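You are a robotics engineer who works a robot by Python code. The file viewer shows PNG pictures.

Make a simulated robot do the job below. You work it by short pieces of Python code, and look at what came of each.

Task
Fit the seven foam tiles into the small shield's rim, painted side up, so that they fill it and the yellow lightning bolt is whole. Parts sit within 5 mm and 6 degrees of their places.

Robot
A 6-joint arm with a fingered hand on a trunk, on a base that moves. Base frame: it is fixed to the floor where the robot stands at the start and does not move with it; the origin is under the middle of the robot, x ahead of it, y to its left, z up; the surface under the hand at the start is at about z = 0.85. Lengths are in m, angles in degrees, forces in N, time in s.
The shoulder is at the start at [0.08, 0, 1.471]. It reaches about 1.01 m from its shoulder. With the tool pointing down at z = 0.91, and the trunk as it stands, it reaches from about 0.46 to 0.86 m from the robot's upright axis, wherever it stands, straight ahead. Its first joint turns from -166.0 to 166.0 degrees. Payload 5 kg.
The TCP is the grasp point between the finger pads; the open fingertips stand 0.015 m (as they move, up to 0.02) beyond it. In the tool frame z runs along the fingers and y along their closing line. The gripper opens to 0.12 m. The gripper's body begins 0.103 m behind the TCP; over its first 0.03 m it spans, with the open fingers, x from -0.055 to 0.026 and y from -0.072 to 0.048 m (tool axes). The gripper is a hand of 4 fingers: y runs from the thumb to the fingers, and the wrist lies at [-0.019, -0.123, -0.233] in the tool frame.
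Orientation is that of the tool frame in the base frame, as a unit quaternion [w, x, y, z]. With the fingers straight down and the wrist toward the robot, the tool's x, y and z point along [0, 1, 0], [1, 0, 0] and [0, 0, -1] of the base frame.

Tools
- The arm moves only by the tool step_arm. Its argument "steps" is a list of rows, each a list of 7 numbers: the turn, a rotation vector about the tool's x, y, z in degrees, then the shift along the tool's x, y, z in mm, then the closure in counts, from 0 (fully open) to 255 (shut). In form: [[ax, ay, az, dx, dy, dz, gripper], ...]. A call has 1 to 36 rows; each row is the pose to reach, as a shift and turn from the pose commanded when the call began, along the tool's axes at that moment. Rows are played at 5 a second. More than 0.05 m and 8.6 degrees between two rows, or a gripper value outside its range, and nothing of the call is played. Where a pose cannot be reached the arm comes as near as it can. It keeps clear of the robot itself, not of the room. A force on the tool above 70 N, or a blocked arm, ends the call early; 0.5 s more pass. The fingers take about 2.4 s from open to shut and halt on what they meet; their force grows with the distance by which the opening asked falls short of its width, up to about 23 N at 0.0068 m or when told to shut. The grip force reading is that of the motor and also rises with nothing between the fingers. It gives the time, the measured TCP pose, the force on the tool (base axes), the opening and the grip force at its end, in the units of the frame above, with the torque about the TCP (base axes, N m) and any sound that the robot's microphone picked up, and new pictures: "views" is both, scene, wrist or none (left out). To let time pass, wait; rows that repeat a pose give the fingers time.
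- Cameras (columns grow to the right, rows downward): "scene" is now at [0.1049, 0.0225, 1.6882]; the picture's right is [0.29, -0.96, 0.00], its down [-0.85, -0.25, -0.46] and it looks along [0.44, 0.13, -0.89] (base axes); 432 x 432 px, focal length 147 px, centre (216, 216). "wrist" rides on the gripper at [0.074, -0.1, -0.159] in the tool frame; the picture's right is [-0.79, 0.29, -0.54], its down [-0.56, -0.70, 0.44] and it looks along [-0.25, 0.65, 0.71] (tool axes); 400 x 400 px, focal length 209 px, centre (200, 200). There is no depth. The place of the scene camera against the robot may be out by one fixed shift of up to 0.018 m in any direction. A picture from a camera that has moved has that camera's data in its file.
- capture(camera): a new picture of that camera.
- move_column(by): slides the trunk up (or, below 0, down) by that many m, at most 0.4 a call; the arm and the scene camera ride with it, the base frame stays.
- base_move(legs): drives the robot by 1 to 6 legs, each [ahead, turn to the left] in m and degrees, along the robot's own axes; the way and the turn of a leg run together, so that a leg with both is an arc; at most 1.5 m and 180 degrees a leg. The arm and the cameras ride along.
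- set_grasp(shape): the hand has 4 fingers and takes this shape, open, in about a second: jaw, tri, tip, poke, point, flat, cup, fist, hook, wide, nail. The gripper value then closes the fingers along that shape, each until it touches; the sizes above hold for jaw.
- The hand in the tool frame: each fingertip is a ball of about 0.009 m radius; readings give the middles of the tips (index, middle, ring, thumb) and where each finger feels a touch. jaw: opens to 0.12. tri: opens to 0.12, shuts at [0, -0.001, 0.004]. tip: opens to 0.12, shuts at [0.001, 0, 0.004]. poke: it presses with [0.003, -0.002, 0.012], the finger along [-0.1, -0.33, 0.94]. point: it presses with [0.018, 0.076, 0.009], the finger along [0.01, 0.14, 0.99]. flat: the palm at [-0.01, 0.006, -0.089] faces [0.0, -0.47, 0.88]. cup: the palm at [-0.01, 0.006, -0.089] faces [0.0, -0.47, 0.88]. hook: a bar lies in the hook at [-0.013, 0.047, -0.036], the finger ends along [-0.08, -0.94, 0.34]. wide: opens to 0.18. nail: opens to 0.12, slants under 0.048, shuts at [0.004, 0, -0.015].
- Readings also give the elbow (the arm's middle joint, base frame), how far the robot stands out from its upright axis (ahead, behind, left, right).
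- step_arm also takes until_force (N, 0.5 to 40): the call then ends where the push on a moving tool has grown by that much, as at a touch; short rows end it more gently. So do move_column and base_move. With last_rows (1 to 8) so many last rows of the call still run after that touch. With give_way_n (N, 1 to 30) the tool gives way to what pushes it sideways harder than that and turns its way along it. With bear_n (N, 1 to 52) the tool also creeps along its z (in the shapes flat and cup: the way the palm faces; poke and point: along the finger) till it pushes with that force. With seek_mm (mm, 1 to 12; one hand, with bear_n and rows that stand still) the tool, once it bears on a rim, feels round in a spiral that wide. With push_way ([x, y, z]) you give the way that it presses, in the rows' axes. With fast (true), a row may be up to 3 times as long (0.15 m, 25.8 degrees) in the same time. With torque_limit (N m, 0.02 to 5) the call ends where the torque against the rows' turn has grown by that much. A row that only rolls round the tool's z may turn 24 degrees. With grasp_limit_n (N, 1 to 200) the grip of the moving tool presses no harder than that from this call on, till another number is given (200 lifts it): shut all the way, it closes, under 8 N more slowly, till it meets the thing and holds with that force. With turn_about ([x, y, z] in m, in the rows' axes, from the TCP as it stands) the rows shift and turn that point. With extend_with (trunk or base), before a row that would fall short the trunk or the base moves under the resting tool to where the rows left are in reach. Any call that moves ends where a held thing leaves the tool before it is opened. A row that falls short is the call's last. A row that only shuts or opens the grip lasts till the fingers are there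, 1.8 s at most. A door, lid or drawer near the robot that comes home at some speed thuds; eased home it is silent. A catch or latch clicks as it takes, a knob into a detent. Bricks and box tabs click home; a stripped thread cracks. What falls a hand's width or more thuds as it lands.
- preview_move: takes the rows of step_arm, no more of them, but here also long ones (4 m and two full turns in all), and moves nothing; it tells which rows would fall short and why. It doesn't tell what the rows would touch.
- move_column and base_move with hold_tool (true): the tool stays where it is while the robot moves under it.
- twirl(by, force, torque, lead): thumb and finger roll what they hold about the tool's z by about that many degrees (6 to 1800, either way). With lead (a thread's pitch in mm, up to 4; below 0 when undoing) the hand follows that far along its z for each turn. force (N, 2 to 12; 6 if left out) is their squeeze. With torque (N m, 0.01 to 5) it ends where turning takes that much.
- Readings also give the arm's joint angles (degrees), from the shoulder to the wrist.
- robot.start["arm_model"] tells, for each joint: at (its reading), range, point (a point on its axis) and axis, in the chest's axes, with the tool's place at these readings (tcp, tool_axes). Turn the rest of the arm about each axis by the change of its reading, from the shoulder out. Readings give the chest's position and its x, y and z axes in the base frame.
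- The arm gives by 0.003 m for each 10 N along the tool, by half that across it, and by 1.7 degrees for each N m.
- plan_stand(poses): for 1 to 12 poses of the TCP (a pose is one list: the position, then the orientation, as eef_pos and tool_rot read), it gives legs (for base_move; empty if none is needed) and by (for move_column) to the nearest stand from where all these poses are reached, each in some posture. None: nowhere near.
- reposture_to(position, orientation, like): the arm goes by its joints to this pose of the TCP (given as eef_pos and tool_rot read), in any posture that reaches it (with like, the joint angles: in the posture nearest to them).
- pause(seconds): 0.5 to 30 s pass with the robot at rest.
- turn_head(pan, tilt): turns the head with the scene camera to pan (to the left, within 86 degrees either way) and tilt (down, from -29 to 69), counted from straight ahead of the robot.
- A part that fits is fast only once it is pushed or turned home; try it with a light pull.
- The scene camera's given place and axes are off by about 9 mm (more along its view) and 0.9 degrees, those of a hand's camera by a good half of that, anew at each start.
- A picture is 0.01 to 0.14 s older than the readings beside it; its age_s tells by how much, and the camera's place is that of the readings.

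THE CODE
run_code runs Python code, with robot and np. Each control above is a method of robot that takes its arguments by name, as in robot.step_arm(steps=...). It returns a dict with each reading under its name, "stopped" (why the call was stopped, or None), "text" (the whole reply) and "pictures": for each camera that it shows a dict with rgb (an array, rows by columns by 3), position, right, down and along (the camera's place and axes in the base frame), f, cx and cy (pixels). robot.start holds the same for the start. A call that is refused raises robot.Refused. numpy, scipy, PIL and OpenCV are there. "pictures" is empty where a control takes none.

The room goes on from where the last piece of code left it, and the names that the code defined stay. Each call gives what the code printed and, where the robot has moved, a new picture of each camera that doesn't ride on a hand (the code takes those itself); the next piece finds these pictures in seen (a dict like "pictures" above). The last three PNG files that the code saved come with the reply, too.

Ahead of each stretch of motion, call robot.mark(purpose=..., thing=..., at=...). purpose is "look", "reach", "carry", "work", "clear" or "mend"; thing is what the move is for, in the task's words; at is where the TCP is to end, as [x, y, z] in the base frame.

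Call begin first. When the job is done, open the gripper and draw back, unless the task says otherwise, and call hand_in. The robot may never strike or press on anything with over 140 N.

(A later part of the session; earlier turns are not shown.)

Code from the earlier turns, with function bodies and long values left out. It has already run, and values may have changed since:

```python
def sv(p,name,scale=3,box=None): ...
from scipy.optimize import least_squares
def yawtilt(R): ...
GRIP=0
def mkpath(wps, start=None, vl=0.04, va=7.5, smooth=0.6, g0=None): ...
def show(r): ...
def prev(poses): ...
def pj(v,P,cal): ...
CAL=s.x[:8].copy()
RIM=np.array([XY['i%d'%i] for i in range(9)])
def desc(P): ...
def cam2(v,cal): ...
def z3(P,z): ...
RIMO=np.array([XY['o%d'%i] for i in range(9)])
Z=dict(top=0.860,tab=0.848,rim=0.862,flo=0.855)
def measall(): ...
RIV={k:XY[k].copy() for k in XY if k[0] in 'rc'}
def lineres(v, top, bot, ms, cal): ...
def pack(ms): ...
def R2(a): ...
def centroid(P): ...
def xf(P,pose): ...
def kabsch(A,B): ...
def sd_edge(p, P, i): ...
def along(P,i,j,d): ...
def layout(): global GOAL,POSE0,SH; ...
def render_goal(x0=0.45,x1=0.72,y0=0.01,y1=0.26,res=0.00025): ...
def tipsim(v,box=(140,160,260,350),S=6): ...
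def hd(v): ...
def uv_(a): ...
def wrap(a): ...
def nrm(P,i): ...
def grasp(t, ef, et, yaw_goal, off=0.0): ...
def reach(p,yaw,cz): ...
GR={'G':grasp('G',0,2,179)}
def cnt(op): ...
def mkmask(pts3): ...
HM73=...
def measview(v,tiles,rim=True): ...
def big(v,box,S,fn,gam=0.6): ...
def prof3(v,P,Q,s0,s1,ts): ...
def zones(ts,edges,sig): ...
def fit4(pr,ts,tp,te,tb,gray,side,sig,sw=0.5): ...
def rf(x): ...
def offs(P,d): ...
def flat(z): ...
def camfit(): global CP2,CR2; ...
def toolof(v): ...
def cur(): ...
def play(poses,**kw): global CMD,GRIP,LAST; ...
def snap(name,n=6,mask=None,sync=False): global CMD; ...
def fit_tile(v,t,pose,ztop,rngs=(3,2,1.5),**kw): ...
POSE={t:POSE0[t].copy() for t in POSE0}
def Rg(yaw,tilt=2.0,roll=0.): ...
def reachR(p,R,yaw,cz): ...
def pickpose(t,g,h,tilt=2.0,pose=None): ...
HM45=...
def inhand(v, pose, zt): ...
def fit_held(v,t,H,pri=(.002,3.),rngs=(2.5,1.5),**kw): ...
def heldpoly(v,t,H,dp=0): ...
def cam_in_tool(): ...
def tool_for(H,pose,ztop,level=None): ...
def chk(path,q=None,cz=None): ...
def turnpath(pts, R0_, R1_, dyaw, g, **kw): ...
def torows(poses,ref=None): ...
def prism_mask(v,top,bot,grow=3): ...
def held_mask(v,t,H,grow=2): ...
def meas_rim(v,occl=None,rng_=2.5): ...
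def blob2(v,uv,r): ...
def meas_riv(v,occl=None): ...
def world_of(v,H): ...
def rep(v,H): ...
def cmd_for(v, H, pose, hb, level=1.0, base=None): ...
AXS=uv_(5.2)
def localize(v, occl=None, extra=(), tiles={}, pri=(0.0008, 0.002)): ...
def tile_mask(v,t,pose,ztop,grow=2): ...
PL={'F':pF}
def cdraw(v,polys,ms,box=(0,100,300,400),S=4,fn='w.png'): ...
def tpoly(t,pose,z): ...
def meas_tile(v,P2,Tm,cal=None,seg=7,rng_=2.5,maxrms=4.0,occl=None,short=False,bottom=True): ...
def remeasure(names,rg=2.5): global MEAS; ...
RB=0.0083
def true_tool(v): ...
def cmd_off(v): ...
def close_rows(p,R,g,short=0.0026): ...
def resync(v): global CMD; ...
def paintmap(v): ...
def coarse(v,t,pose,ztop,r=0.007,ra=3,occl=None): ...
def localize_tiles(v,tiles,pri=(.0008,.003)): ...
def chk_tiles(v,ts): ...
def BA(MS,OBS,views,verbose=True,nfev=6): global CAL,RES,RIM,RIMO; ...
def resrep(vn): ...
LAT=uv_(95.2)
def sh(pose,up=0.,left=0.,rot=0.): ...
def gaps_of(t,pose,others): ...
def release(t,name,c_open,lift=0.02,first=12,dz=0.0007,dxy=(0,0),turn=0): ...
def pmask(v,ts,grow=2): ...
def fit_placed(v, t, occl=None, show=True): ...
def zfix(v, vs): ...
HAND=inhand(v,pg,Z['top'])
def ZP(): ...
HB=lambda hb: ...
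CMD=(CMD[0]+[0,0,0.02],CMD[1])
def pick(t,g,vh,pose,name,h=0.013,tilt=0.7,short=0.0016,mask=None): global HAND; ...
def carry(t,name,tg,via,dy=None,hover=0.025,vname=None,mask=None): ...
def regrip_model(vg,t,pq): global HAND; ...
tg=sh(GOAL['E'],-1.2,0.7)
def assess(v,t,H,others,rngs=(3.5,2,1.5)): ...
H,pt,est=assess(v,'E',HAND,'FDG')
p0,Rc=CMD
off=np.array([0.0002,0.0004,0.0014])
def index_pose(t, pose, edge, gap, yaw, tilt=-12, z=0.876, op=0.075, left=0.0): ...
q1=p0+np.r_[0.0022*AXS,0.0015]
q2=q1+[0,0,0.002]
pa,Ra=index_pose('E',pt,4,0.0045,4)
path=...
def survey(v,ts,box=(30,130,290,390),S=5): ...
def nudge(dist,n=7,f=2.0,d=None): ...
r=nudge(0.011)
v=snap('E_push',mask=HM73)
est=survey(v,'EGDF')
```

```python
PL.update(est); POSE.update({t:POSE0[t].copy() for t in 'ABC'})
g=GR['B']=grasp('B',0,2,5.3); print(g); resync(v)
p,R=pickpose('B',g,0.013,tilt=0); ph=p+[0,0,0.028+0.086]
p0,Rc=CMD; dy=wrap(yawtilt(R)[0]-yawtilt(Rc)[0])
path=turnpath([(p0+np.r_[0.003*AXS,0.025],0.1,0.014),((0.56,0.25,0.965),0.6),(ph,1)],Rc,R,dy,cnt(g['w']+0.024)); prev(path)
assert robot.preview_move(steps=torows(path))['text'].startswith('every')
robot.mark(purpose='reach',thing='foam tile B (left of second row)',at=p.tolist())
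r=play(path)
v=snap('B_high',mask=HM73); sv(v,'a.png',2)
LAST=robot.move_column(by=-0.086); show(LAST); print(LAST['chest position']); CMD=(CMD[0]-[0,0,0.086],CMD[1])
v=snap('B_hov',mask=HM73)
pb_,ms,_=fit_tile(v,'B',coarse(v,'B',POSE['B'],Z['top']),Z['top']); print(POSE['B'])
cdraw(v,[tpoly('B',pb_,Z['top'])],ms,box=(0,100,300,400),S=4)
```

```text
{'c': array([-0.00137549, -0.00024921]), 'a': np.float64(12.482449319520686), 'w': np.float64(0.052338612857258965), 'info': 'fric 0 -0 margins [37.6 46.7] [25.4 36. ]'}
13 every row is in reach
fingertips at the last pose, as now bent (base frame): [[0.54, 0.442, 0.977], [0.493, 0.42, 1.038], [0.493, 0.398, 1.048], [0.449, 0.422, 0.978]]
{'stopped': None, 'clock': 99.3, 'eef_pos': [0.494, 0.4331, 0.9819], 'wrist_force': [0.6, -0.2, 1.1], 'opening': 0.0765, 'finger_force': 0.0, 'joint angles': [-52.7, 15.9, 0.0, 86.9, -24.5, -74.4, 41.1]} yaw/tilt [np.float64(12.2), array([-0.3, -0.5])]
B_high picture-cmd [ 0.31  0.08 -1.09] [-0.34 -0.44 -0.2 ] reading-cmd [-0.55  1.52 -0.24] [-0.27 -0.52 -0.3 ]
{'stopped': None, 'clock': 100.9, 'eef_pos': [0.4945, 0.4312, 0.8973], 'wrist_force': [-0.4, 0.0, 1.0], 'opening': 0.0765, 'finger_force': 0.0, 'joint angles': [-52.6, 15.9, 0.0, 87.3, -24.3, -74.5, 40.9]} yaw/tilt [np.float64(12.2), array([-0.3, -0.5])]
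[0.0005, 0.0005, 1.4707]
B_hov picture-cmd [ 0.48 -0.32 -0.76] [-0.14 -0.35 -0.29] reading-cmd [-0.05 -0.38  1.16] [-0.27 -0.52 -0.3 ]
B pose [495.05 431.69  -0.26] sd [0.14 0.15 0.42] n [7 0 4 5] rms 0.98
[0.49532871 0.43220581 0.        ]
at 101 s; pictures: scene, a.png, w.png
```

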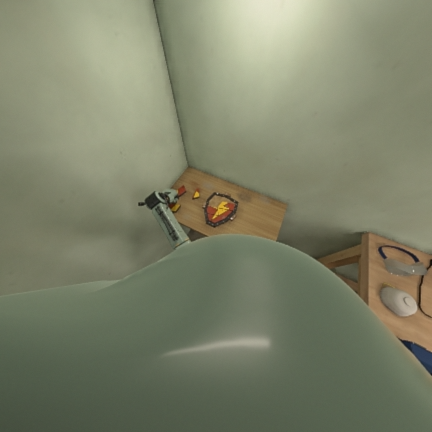

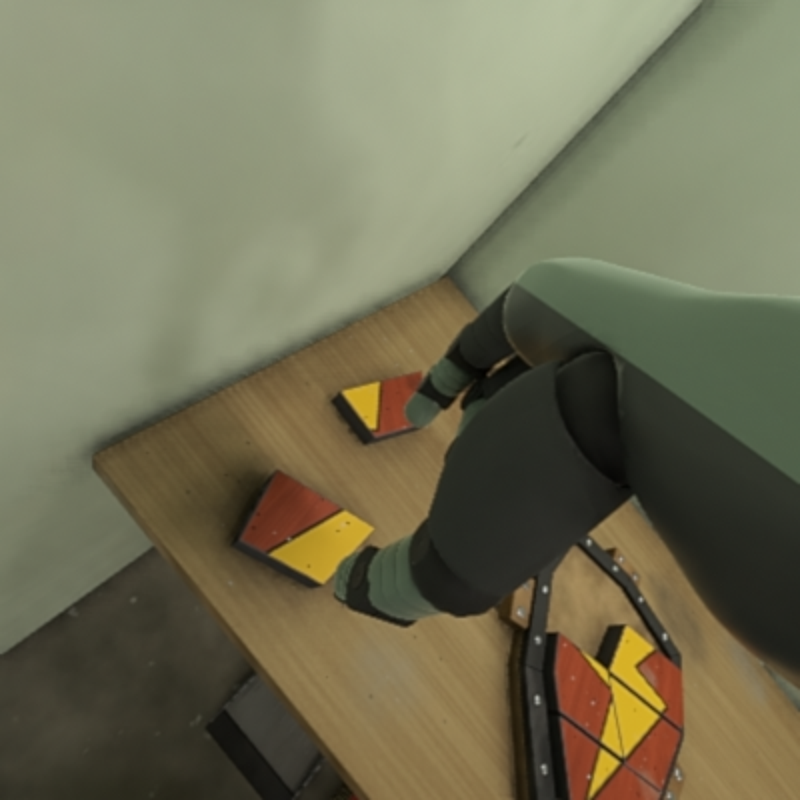

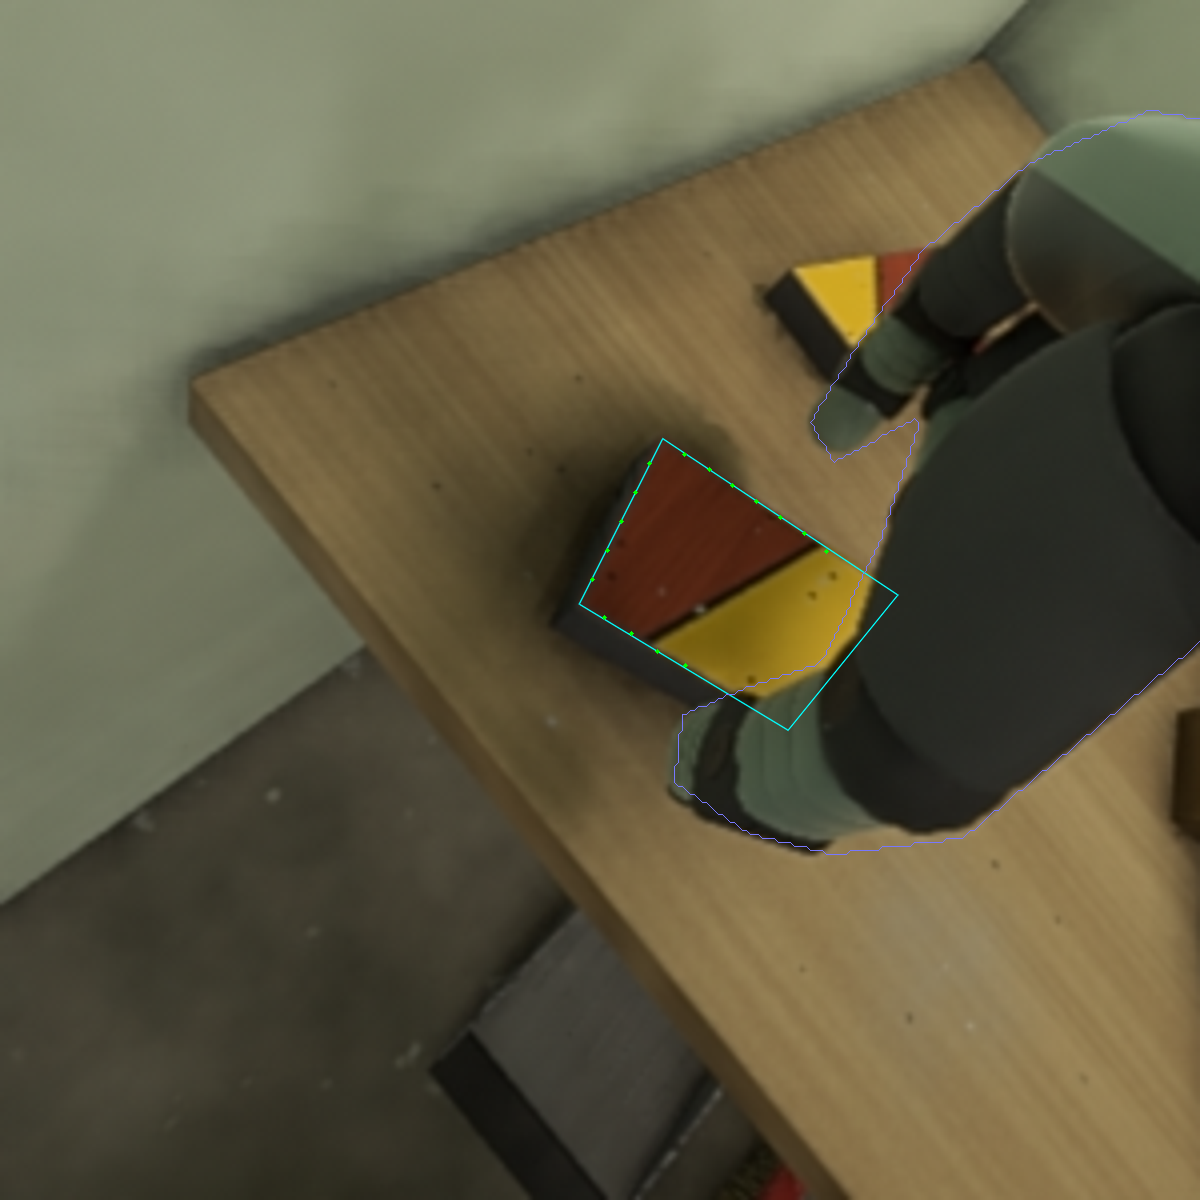

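```python
v,pb2=pick('B',g,v,pb_,'B_grip',h=0.013,tilt=0.3)
assert LAST.get('touch') and LAST['touch'][0] and LAST['touch'][3] and np.linalg.norm(pb2[:2]-pb_[:2])<0.004
tg=sh(GOAL['B'],4.5,-0.7); gaps_of('B',tg,PL)
import shutil; shutil.copy('w.png','a.png')
v=carry('B','foam tile B (left of second row)',sh(tg,1.0),[(CMD[0]+[0.0,-0.002,0.028],0.02,0.013),((0.525,0.36,0.913),0.3),((0.585,0.22,0.913),0.9)])
H,pt,est=assess(v,'B',HAND,'FDGE')
```

```text
{'stopped': None, 'clock': 102.1, 'eef_pos': [0.4917, 0.4328, 0.8666], 'wrist_force': [-0.4, 0.3, -0.3], 'opening': 0.0765, 'finger_force': 0.1, 'joint angles': [-52.7, 15.4, 0.0, 83.0, -25.0, -70.3, 43.0]} yaw/tilt [np.float64(12.2), array([-0.3, -0.4])]
{'stopped': None, 'clock': 104.2, 'eef_pos': [0.4919, 0.433, 0.867], 'wrist_force': [-0.4, 0.3, -0.6], 'opening': 0.0481, 'finger_force': 1.6, 'joint angles': [-52.7, 15.4, 0.0, 83.0, -24.9, -70.3, 43.0]} yaw/tilt [np.float64(12.3), array([-0.3, -0.4])]
[[0.0, 0.0336, 0.005], [-0.0106, -0.0037, -0.0592], [-0.0325, -0.008, -0.069], [0.0006, -0.0347, 0.0044]] [[0.0001, 0.0261, 0.0048], None, None, [0.0001, -0.0262, 0.0035]]
B_grip picture-cmd [ 0.14  0.07 -0.61] [-0.26 -0.01  0.  ] reading-cmd [-1.86  1.62 -0.94] [-0.35 -0.06  0.12]
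z fix 0.16
B pose [495.12 431.13  -0.24] sd [0.29 0.17 0.59] n [2 0 2 6] rms 0.29
gaps {'B3-rim7': 1.9, 'B0-rim7': 2.1, 'D0-B': 4.9, 'D1-B': 4.1, 'B1-E': 1.9, 'B2-E': 2.0}
[0.60346845 0.18407274 0.90506777] (np.float64(5.2743591196746635), array([-0.23256212, -0.27222778]))
11 every row is in reach
{'stopped': None, 'clock': 106.9, 'eef_pos': [0.6027, 0.1837, 0.9066], 'wrist_force': [0.0, -0.2, -0.9], 'opening': 0.0482, 'finger_force': 1.0, 'joint angles': [-21.1, 7.9, 0.0, 99.8, -10.4, -71.7, 15.7]} yaw/tilt [np.float64(5.3), array([-0.5, -0.3])]
[[0.0, 0.0255, 0.0057], None, None, [-0.0006, -0.0271, 0.0033]]
B_over picture-cmd [-0.76 -0.71 -0.18] [-0.24 -0.05  0.1 ] reading-cmd [-0.77 -0.37  1.53] [-0.24 -0.07 -0.01]
held shift [ 0.13 -0.06  0.04 -0.12 -0.24  0.29] n [2 0 2 6] rms 0.25
dv [-0.08 -0.27  0.61  4.26 -1.36 -2.01] n 3 10 4 rms 0.61
tile at [604.51 183.23 907.76] yaw -6.55 normal [-0.4   0.29] bottom over floor 27.4
F pose [ 499.39  145.44 -149.09] sd [0.05 0.09 0.08] n [ 0  0  8 16] rms 0.63
   was [ 499.6   146.41 -149.56]
D pose [544.79 177.06  -1.22] sd [0.05 0.07 0.13] n [ 2  6 11  4  4] rms 0.41
   was [544.71 177.61  -1.22]
G pose [ 554.02  105.96 -168.97] sd [0.07 0.14 0.2 ] n [5 1 6 6] rms 0.74
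   was [ 553.73  107.23 -169.51]
E pose [ 603.22  100.75 -111.75] sd [4.   0.31 1.23] n [4 0 0 0 0] rms 0.48
   was [ 603.21  101.21 -110.14]
gaps {'B3-rim7': 2.6, 'B0-rim7': 2.3, 'D0-B': 5.2, 'D1-B': 5.0, 'B1-E': 3.2, 'B2-E': 1.1}
at 107 s; pictures: scene, a.png, w.png
```

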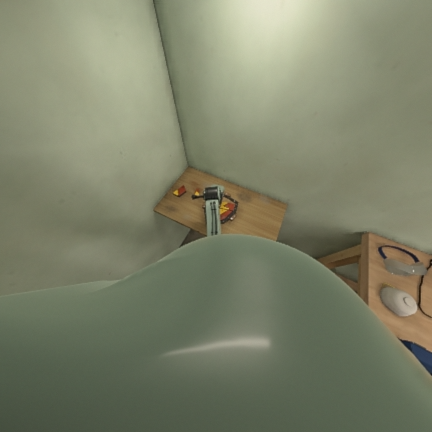

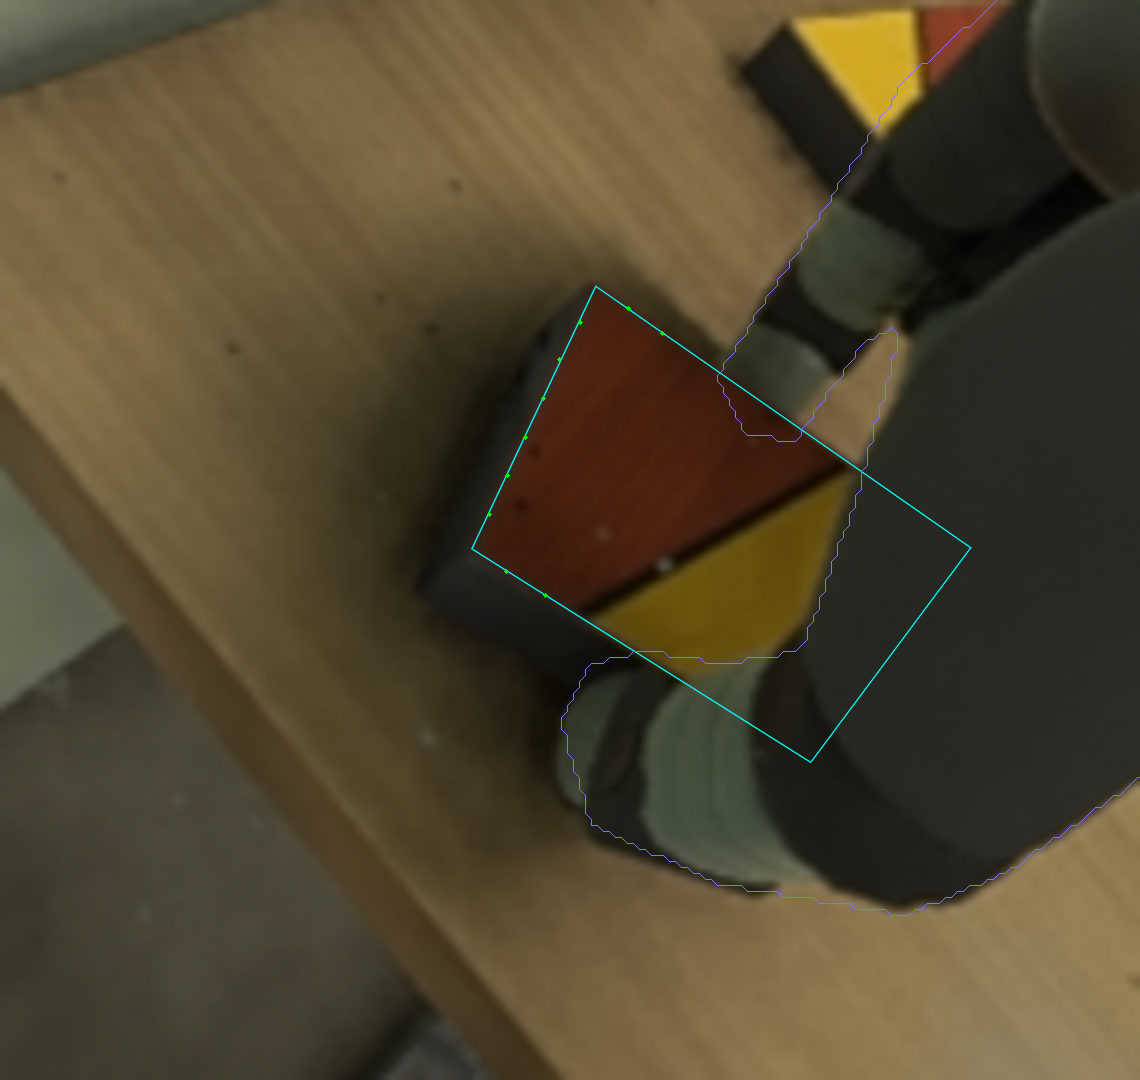

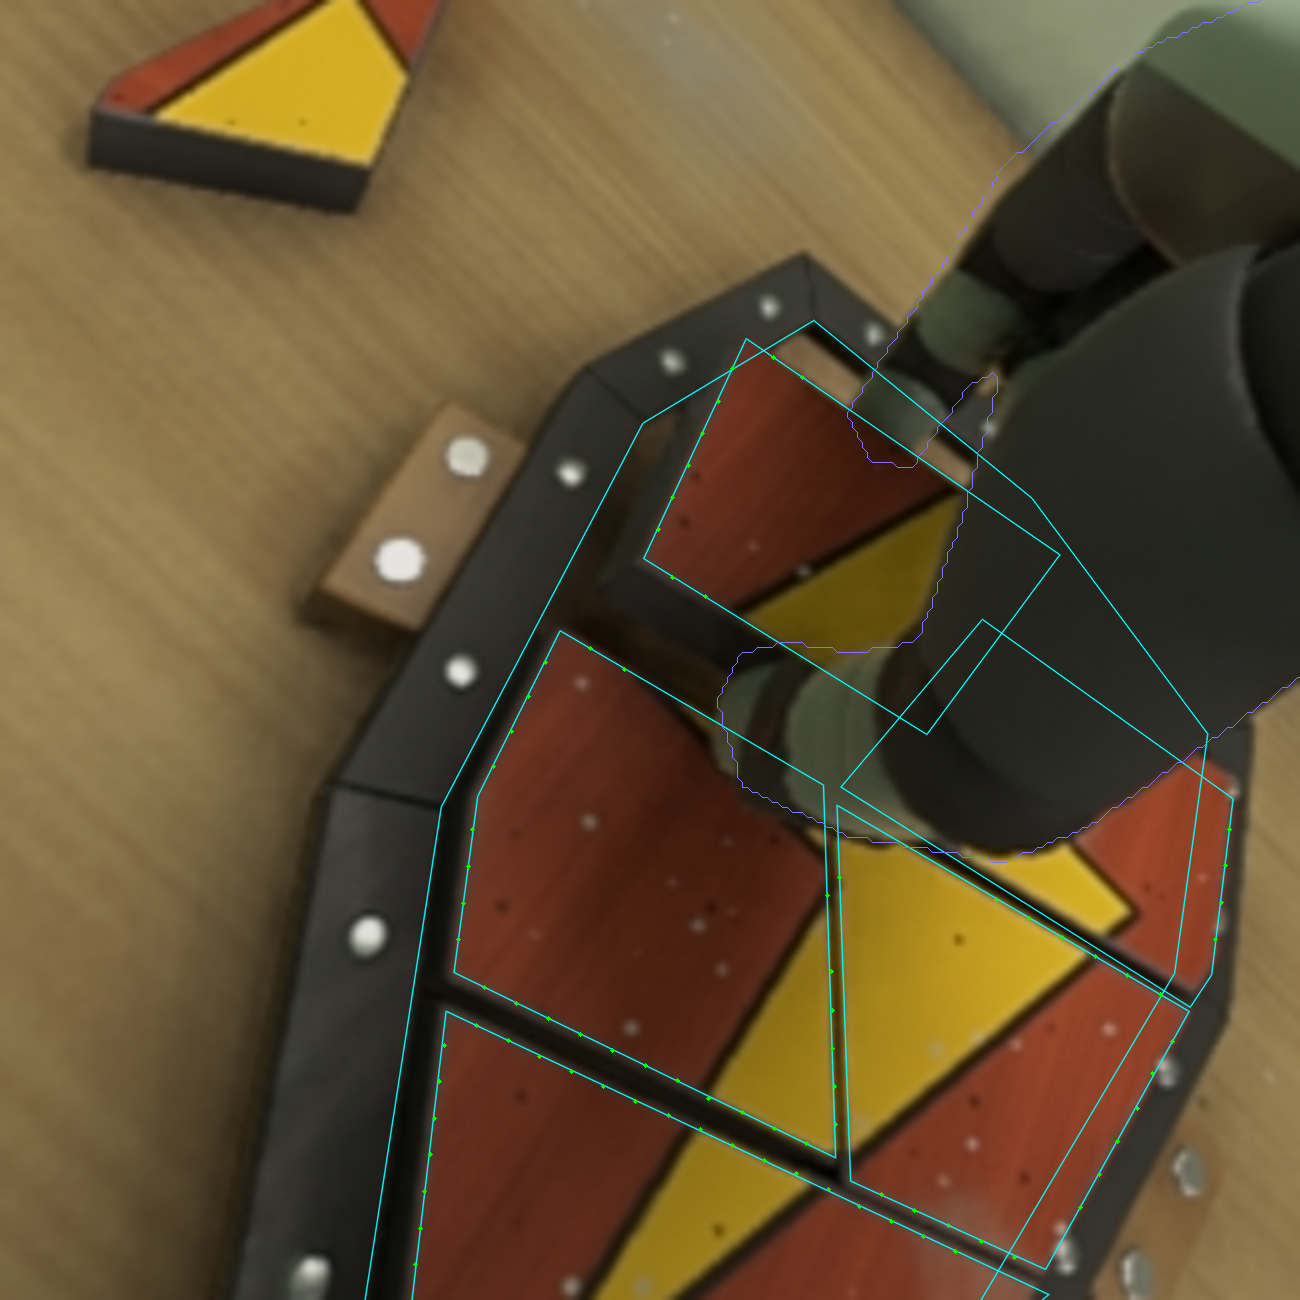

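```python
def localize2(v,occl,tiles,toccl=None,pri=(.0012,.005),wt=2.5):
    for rg in (3.0,1.5):
        ms=meas_rim(v,occl,rg); rv=meas_riv(v,occl)
        gi=[m[2:] for m in ms if m[1]=='in']; go=[m[2:] for m in ms if m[1]=='out']
        M={t:meas_tile(v,SH[t],lambda p,dp:z3(xf(p,PL[t]),ZP()-dp),rng_=rg,bottom=False,short=True,occl=toccl) for t in tiles}
        def f(x):
            v['dv']=x; r=[x/([pri[0]]*3+[pri[1]]*3)]
            if gi: r.append(lineres(v,z3(RIM,Z['rim']),z3(RIM,Z['flo']),pack(gi),CAL)/1.5)
            if go: r.append(lineres(v,z3(RIMO,Z['rim']),z3(RIMO,Z['rim']),pack(go),CAL)/1.5)
            for _,k,uv,sg in rv: r.append((pj(v,np.r_[RIV[k],Z['riv']],CAL)-uv)/sg)
            for t,m in M.items():
                if m: r.append(lineres(v,tpoly(t,PL[t],ZP()),tpoly(t,PL[t],ZP()),pack(m),CAL)/wt)
            return np.concatenate(r)
        s=least_squares(f,v['dv'].copy(),x_scale=1e-3,loss='soft_l1',f_scale=1.5); v['dv']=s.x.copy()
    print('dv',np.round(s.x*1e3,2),'n',len(gi),len(go),len(rv),{t:len(m) for t,m in M.items()},'rms %.2f'%np.sqrt(np.mean(s.fun**2)))
def assess(v,t,H,fixed,rngs=(3.5,2,1.5),box=(30,130,290,390)):
    H,ms=fit_held(v,t,H,pri=(.002,1.0),rngs=rngs,short=True,bottom=False); hm=held_mask(v,t,H)
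    top=prism_mask(v,heldpoly(v,t,H),heldpoly(v,t,H,0.014),0)
    localize2(v,hm|pmask(v,PL),fixed,top); pt=rep(v,H); gaps_of(t,pt,PL)
    cdraw(v,[heldpoly(v,t,H),z3(RIM,Z['rim'])]+[tpoly(o,PL[o],ZP()) for o in PL],ms,box=box,S=5)
    return H,pt
H,pt=assess(v,'B',HAND,'FDGE'); print(tg)
pc,Rc=cmd_for(v,H,tg,0.0195,0.7); print(pc)
r=play(mkpath([(pc,Rc,GRIP,0.003)],smooth=0.4)); print(r.get('touch'))
v=snap('B_in',mask=HM45)
H,pt=assess(v,'B',H,'FDGE',rngs=(2.5,1.5))
```

```text
held shift [ 0.13 -0.06  0.04 -0.11 -0.24  0.29] n [2 0 2 6] rms 0.25
dv [ 0.58  0.66  0.1   0.6   1.15 -0.69] n 4 11 3 {'F': 24, 'D': 27, 'G': 20, 'E': 4} rms 0.74
tile at [604.76 183.39 907.28] yaw -6.78 normal [-0.34  0.41] bottom over floor 26.9
gaps {'B3-rim7': 2.4, 'B0-rim7': 2.2, 'D0-B': 5.6, 'D1-B': 5.2, 'B1-E': 2.3, 'B2-E': 2.0}
[ 0.60377604  0.183587   -7.18244932]
[0.60248129 0.18428591 0.89769151]
{'stopped': None, 'clock': 108.1, 'eef_pos': [0.6012, 0.1841, 0.898], 'wrist_force': [0.3, 0.6, 0.1], 'opening': 0.0482, 'finger_force': 0.3, 'joint angles': [-21.2, 7.5, 0.0, 99.0, -10.5, -70.7, 16.7]} yaw/tilt [np.float64(4.8), array([-0.1, -0.4])]
[[0.0003, 0.0265, 0.0052], None, None, [0.0002, -0.0272, 0.0048]]
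B_in picture-cmd [ 0.42 -0.29  1.22] [-0.05 -0.21 -0.02] reading-cmd [-1.28 -0.19  0.31] [-0.12 -0.38 -0.09]
held shift [ 0.02  0.01  0.02 -0.01 -0.17  0.02] n [2 0 2 6] rms 0.19
dv [-0.55  0.81 -0.51 -2.77 -0.34 -1.67] n 0 11 4 {'F': 24, 'D': 27, 'G': 18, 'E': 4} rms 0.70
tile at [603.23 183.96 900.36] yaw -7.31 normal [-0.23 -0.01] bottom over floor 20.0
gaps {'B3-rim7': 1.4, 'B0-rim7': 1.7, 'D0-B': 4.5, 'D1-B': 3.6, 'B1-E': 2.1, 'B2-E': 2.3}
at 108 s; pictures: scene, w.png
```

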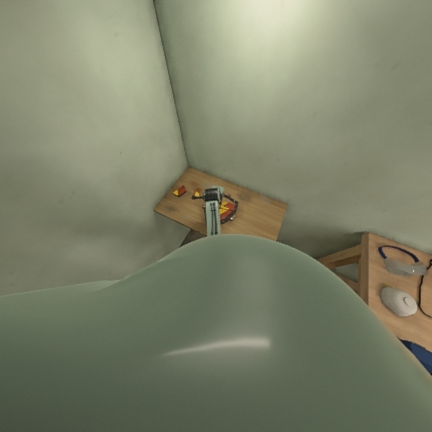

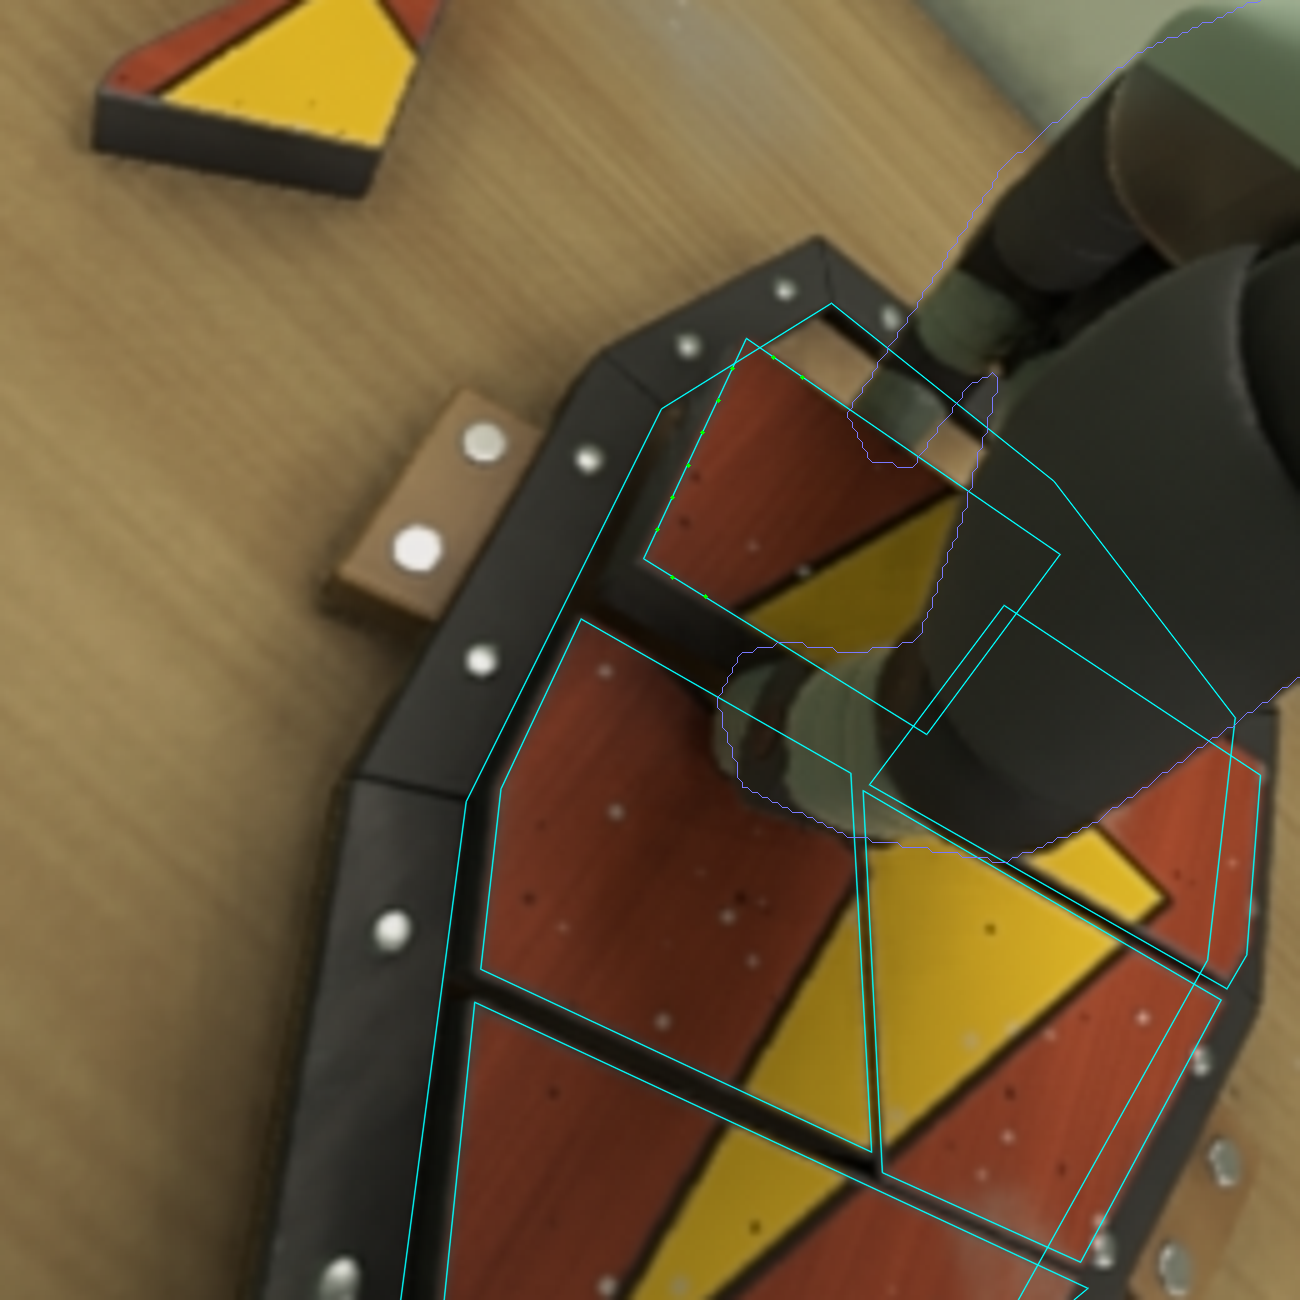

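```python
p0,Rc=CMD; off=np.array([-0.0002,0.0002,0.0008])
robot.mark(purpose='work',thing='foam tile B (left of second row)',at=[0.588,0.184,0.89])
q1=p0.copy(); q2=q1+[0,0,0.0005]
pa,Ra=index_pose('B',pt,0,0.004,5)
path=[(q1,Rc,GRIP-12),(q2,Rc,GRIP-30)]+mkpath([(q2+[0,0,0.001],Rc,108,0.006),(pa,Ra,cnt(0.075),0.006)],start=(q2,Rc),g0=GRIP-30,va=3.5,smooth=0.4)
r=play(path); print(r.get('touch'))
v=snap('B_drop',mask=HM73); PL['B']=pt.copy()
def survey(v,ts,fixed='',box=(30,130,290,390),S=5):
    localize2(v,pmask(v,PL),fixed); ms=[]; est={}
    for t in ts:
        ps_,m2,sd=fit_placed(v,t); ms+=m2; est[t]=ps_ if sd is not None and sd[:2].max()<0.0006 else PL[t].copy()
        d=ps_-GOAL[t]; print('   off goal: up %.1f left %.1f rot %.1f'%(d[:2]@AXS*1e3,d[:2]@LAT*1e3,wrap(d[2])))
    cdraw(v,[tpoly(t,est[t],ZP()) for t in ts]+[z3(RIM,Z['rim'])],ms,box=box,S=S); return est
est=survey(v,'BDGFE','FG'); gaps_of('B',est['B'],est)
```

```text
{'stopped': None, 'clock': 110.9, 'eef_pos': [0.596, 0.1829, 0.8902], 'wrist_force': [0.3, 0.2, -0.5], 'opening': 0.0766, 'finger_force': 0.0, 'joint angles': [-19.6, 13.8, 0.0, 92.7, -6.4, -82.0, 14.2]} yaw/tilt [np.float64(4.8), array([-1.1, 11.7])]
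None
B_drop picture-cmd [0.   0.56 0.37] [ 0.06 -0.38 -0.16] reading-cmd [-1.06 -0.31  0.65] [-0.05 -0.22 -0.18]
dv [-0.4  -0.73 -0.77 -0.6  -0.68 -0.89] n 2 6 6 {'F': 28, 'G': 13} rms 0.55
B pose [601.92 184.    -7.31] sd [0.14 0.1  0.33] n [4 0 6 6] rms 0.68
   off goal: up 2.7 left -0.1 rot -0.1
D pose [544.96 177.53  -1.42] sd [0.04 0.07 0.11] n [ 2  3 10  3  4] rms 0.26
   off goal: up 1.2 left 0.6 rot 0.1
G pose [ 553.78  106.93 -169.18] sd [0.12 0.14 0.23] n [3 0 3 6] rms 0.61
   off goal: up -0.6 left 0.5 rot -0.0
F pose [ 499.5   146.2  -149.26] sd [0.04 0.09 0.08] n [ 4  0  9 15] rms 0.82
   off goal: up -0.3 left -0.2 rot 0.1
E pose [ 605.45  101.68 -110.56] sd [0.3  0.17 0.72] n [4 1 3 0 0] rms 0.77
   off goal: up 0.9 left 1.0 rot -0.3
gaps {'B3-rim7': 1.2, 'B0-rim7': 1.5, 'D0-B': 2.8, 'D1-B': 2.1, 'B1-E': 0.7, 'B2-E': 0.5}
at 111 s; pictures: scene, w.png
```

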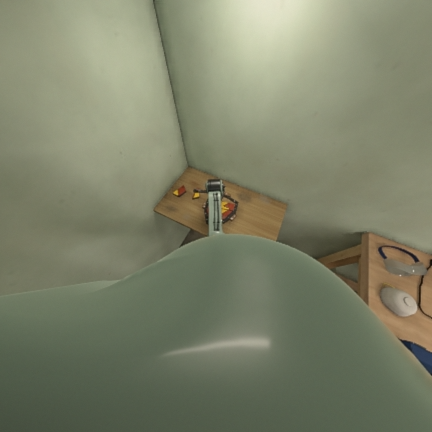

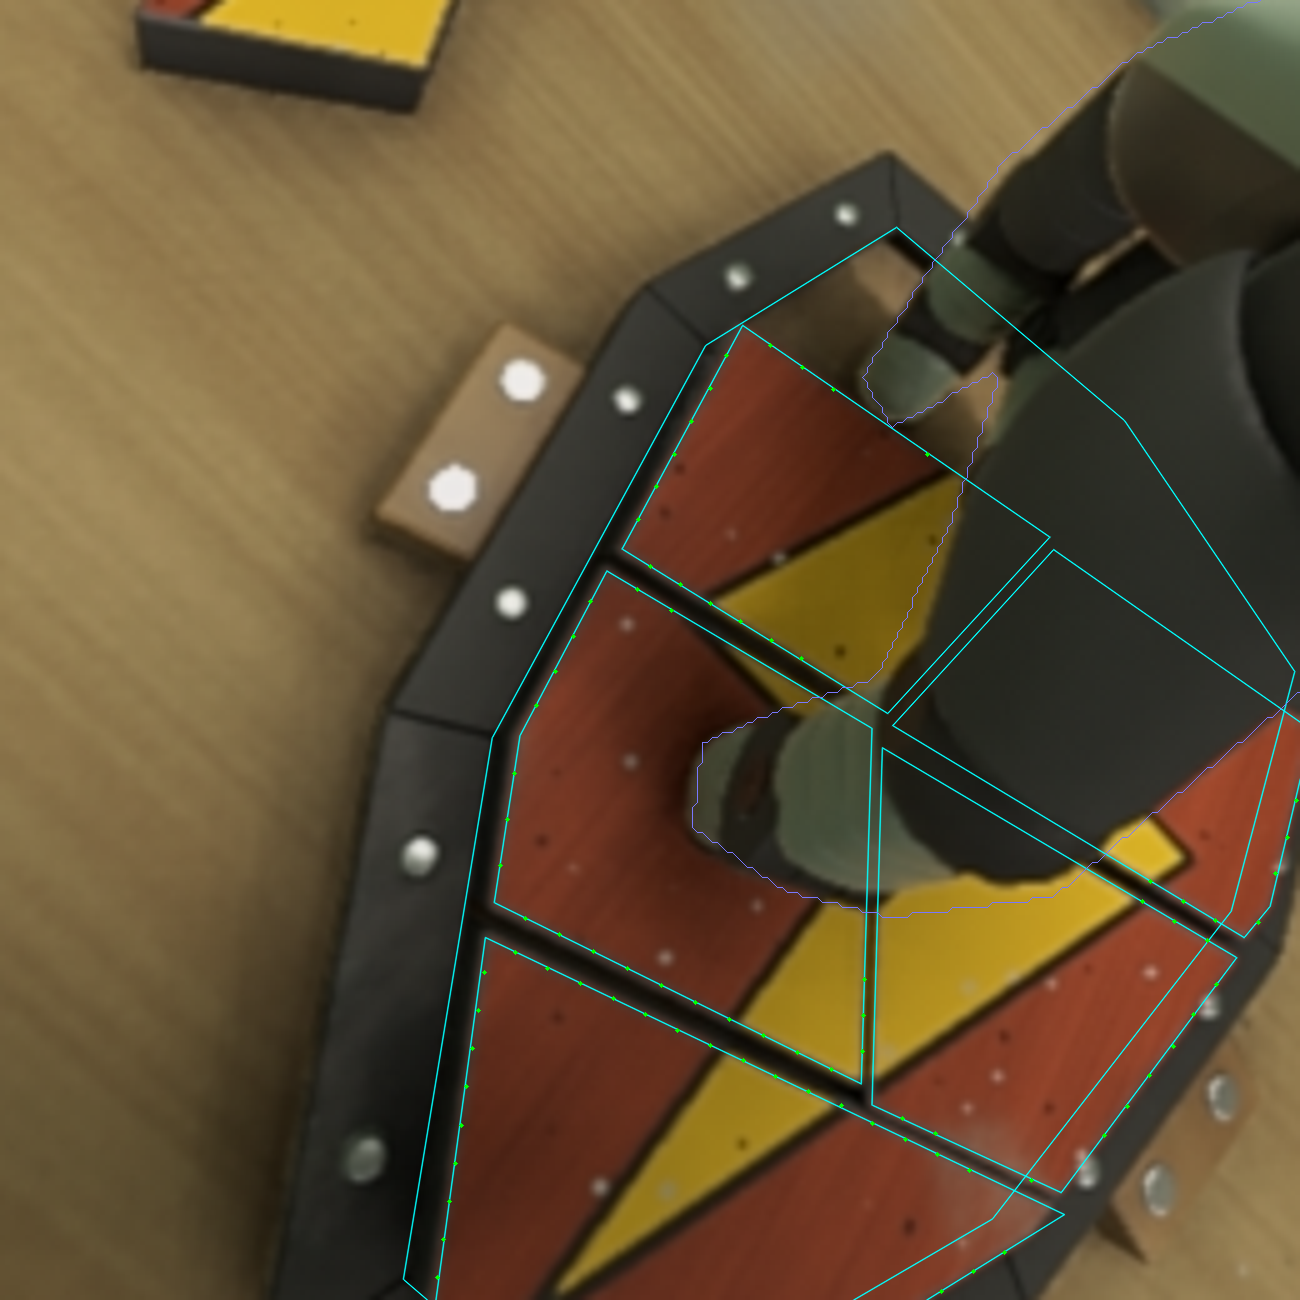

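```python
PL.update(est)
r=nudge(0.0115); print(r.get('touch'))
v=snap('B_push',mask=HM73)
for t,u in (('B',-3.5),('D',-1.5)): PL[t]=sh(PL[t],u)
est=survey(v,'BDGFE','F')
for t in 'BD': gaps_of(t,est[t],est)
```

```text
{'stopped': None, 'clock': 112.6, 'eef_pos': [0.5846, 0.1818, 0.891], 'wrist_force': [0.9, 0.6, -0.1], 'opening': 0.0776, 'finger_force': 0.2, 'joint angles': [-19.9, 12.3, 0.0, 94.7, -6.5, -82.6, 14.5]} yaw/tilt [np.float64(4.8), array([-1.1, 11.7])]
[[-0.0001, 0.0394, 0.0068], None, None, None]
B_push picture-cmd [-0.6  -0.64  0.74] [-0.05 -0.34 -0.1 ] reading-cmd [-1.01 -0.37  1.45] [-0.05 -0.22 -0.18]
dv [ 0.65  0.56 -0.68 -0.93  1.25 -1.56] n 3 16 5 {'F': 34} rms 0.59
B pose [597.39 183.2   -6.74] sd [0.23 0.1  0.41] n [2 0 1 6] rms 0.19
   off goal: up -1.9 left -0.5 rot 0.4
D pose [542.88 176.6   -0.9 ] sd [0.07 0.07 0.17] n [ 3  2 10  3  4] rms 0.30
   off goal: up -0.9 left -0.2 rot 0.6
G pose [ 553.93  106.45 -168.89] sd [0.15 0.17 0.33] n [3 0 2 6] rms 1.25
   off goal: up -0.5 left -0.0 rot 0.3
F pose [ 499.4   146.02 -149.11] sd [0.04 0.08 0.1 ] n [ 8  4  9 14] rms 0.68
   off goal: up -0.4 left -0.4 rot 0.3
E pose [ 604.71   99.82 -109.52] sd [0.65 0.2  1.27] n [3 0 2 0 0] rms 0.07
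   off goal: up -0.0 left -0.8 rot 0.8
gaps {'B3-rim7': 1.6, 'B0-rim7': 1.5, 'D0-B': 0.4, 'D1-B': -0.3, 'B1-E': -1.0, 'B2-E': -1.7}
gaps {'D3-rim6': 1.0, 'D4-rim6': 0.8, 'D4-rim7': 1.4, 'D0-rim7': 1.0, 'D2-F': 0.8, 'D3-F': 0.5, 'G1-D': 0.8, 'G2-D': 1.2, 'D0-B': 0.4, 'D1-B': -0.3}
at 113 s; pictures: scene, w.png
```

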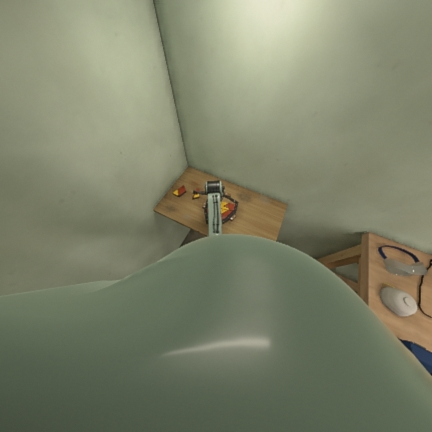

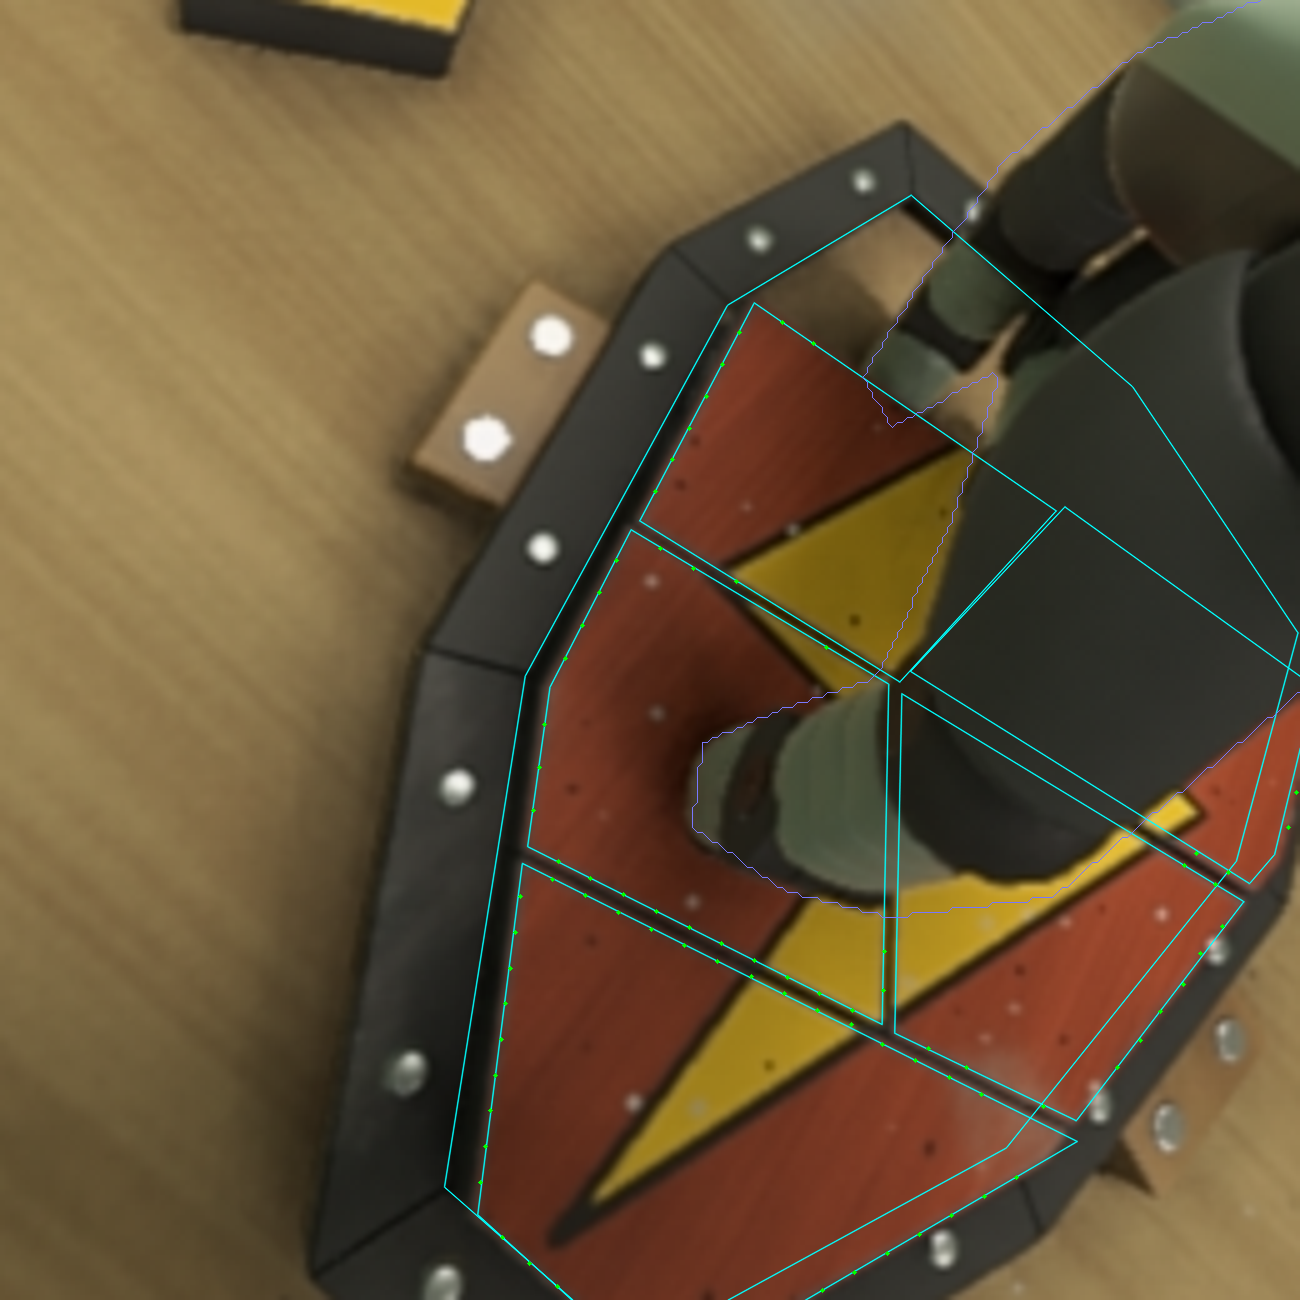

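```python
est['E']=np.array([0.60471,0.0999,-110.0]); PL.update(est)
p0,Rc=CMD; robot.mark(purpose='work',thing='foam tile E (right of second row)',at=(p0+np.r_[-0.08*LAT,0]).tolist())
pa=p0+np.r_[0.0065*AXS-0.004*LAT,0.0005]; pb=p0+np.r_[0.0065*AXS-0.076*LAT,0.0005]; pc=p0+np.r_[0.004*AXS-0.079*LAT,0]
r=play(mkpath([(pa,Rc,GRIP,0.005),(pb,Rc,GRIP,0.022),(pc,Rc,GRIP,0.004)],smooth=0.35)); print(r.get('touch'))
r=nudge(0.0055,n=4); print(r.get('touch'))
v=snap('E_push2',mask=HM73); PL['E']=sh(PL['E'],-1.5)
est=survey(v,'BDGFE','F')
for t in 'BEG': gaps_of(t,est[t],est)
```

```text
{'stopped': None, 'clock': 114.3, 'eef_pos': [0.5951, 0.1043, 0.8905], 'wrist_force': [-0.8, -0.2, -0.3], 'opening': 0.0768, 'finger_force': 0.0, 'joint angles': [-10.1, 11.0, 0.0, 96.5, -2.3, -82.3, 5.0]} yaw/tilt [np.float64(4.8), array([-1.1, 11.7])]
None
{'stopped': "stopped in row 4: the force on the tool changed by as much as was asked; the commanded pose now lies on the row's line, as far along as the tool got", 'clock': 116.0, 'eef_pos': [0.5901, 0.1039, 0.8903], 'wrist_force': [2.5, 0.6, -0.6], 'opening': 0.0769, 'finger_force': 0.0, 'joint angles': [-10.2, 10.2, 0.0, 97.5, -2.4, -82.5, 5.1]} yaw/tilt [np.float64(4.9), array([-1.1, 11.6])]
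clock: 116.0
eef_pos: [0.5901, 0.1039, 0.8903]
tool_rot: [-0.068, 0.673, 0.733, -0.076]
wrist_force: [2.5, 0.6, -0.6]
torque: [-0.01, -0.04, 0.04]
opening: 0.0769
finger_force: 0.0
shape: tip
fingertips: [[-0.0006, 0.0473, 0.0052], [-0.0116, -0.0049, -0.0553], [-0.0335, -0.008, -0.0659], [0.0001, -0.0469, 0.005]]
touch: [[-0.0012, 0.0413, 0.0061], -, -, -]
joint angles: [-10.2, 10.2, 0.0, 97.5, -2.4, -82.5, 5.1]
elbow: [0.1869, 0.0193, 1.0761]
joints allow a turn about the tool's z of: [90.0, -120.0]
trunk travel left (down, up): [-0.749, 0.091]
robot x, y, heading: [-0.0027, -0.0016, 0.0]
stands out: [0.664, 0.296, 0.338, 0.338]
chest position: [-0.0005, 0.0007, 1.4705]
chest axes: [[1.0, 0.0, -0.0003], [0.0, 1.0, -0.0001], [0.0003, 0.0001, 1.0]]
head pan, tilt: [16.7, 62.5]
stopped in row 4: the force on the tool changed by as much as was asked; the commanded pose now lies on the row's line, as far along as the tool got
[[-0.0012, 0.0413, 0.0061], None, None, None]
E_push2 picture-cmd [-0.15  0.17 -1.15] [ 0.18  0.07 -0.06] reading-cmd [0. 0. 0.] [0. 0. 0.]
dv [ 1.41 -0.6   0.28 -0.35 -1.7  -2.39] n 18 50 9 {'F': 48} rms 0.57
B pose [597.47 183.7   -7.07] sd [0.07 0.07 0.16] n [10  6  0  6] rms 0.53
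   off goal: up -1.8 left -0.0 rot 0.1
D pose [542.93 176.78  -0.93] sd [0.04 0.05 0.11] n [ 3  8 13  4  4] rms 0.64
   off goal: up -0.9 left 0.0 rot 0.6
G pose [ 553.65  107.02 -169.39] sd [0.09 0.29 0.44] n [5 2 4 0] rms 0.17
   off goal: up -0.7 left 0.6 rot -0.2
F pose [ 499.29  146.14 -149.25] sd [0.03 0.06 0.07] n [15  7 10 17] rms 1.03
   off goal: up -0.5 left -0.3 rot 0.1
few E 2
   off goal: up -1.6 left 0.9 rot 0.3
gaps {'B3-rim7': 1.0, 'B0-rim7': 1.1, 'D0-B': 0.6, 'D1-B': -0.4, 'B1-E': 1.7, 'B2-E': 1.8}
gaps {'B1-E': 1.7, 'B2-E': 1.8, 'G2-E': -0.3, 'G3-E': 0.8, 'E2-rim3': -0.0, 'E1-rim2': -0.4, 'E0-rim2': 0.6}
gaps {'G0-F': 1.0, 'G1-F': 0.6, 'G0-rim3': 1.4, 'G3-rim3': 1.1, 'G1-D': 0.1, 'G2-D': 1.0, 'G2-E': -0.3, 'G3-E': 0.8}
at 116 s; pictures: scene, w.png
```

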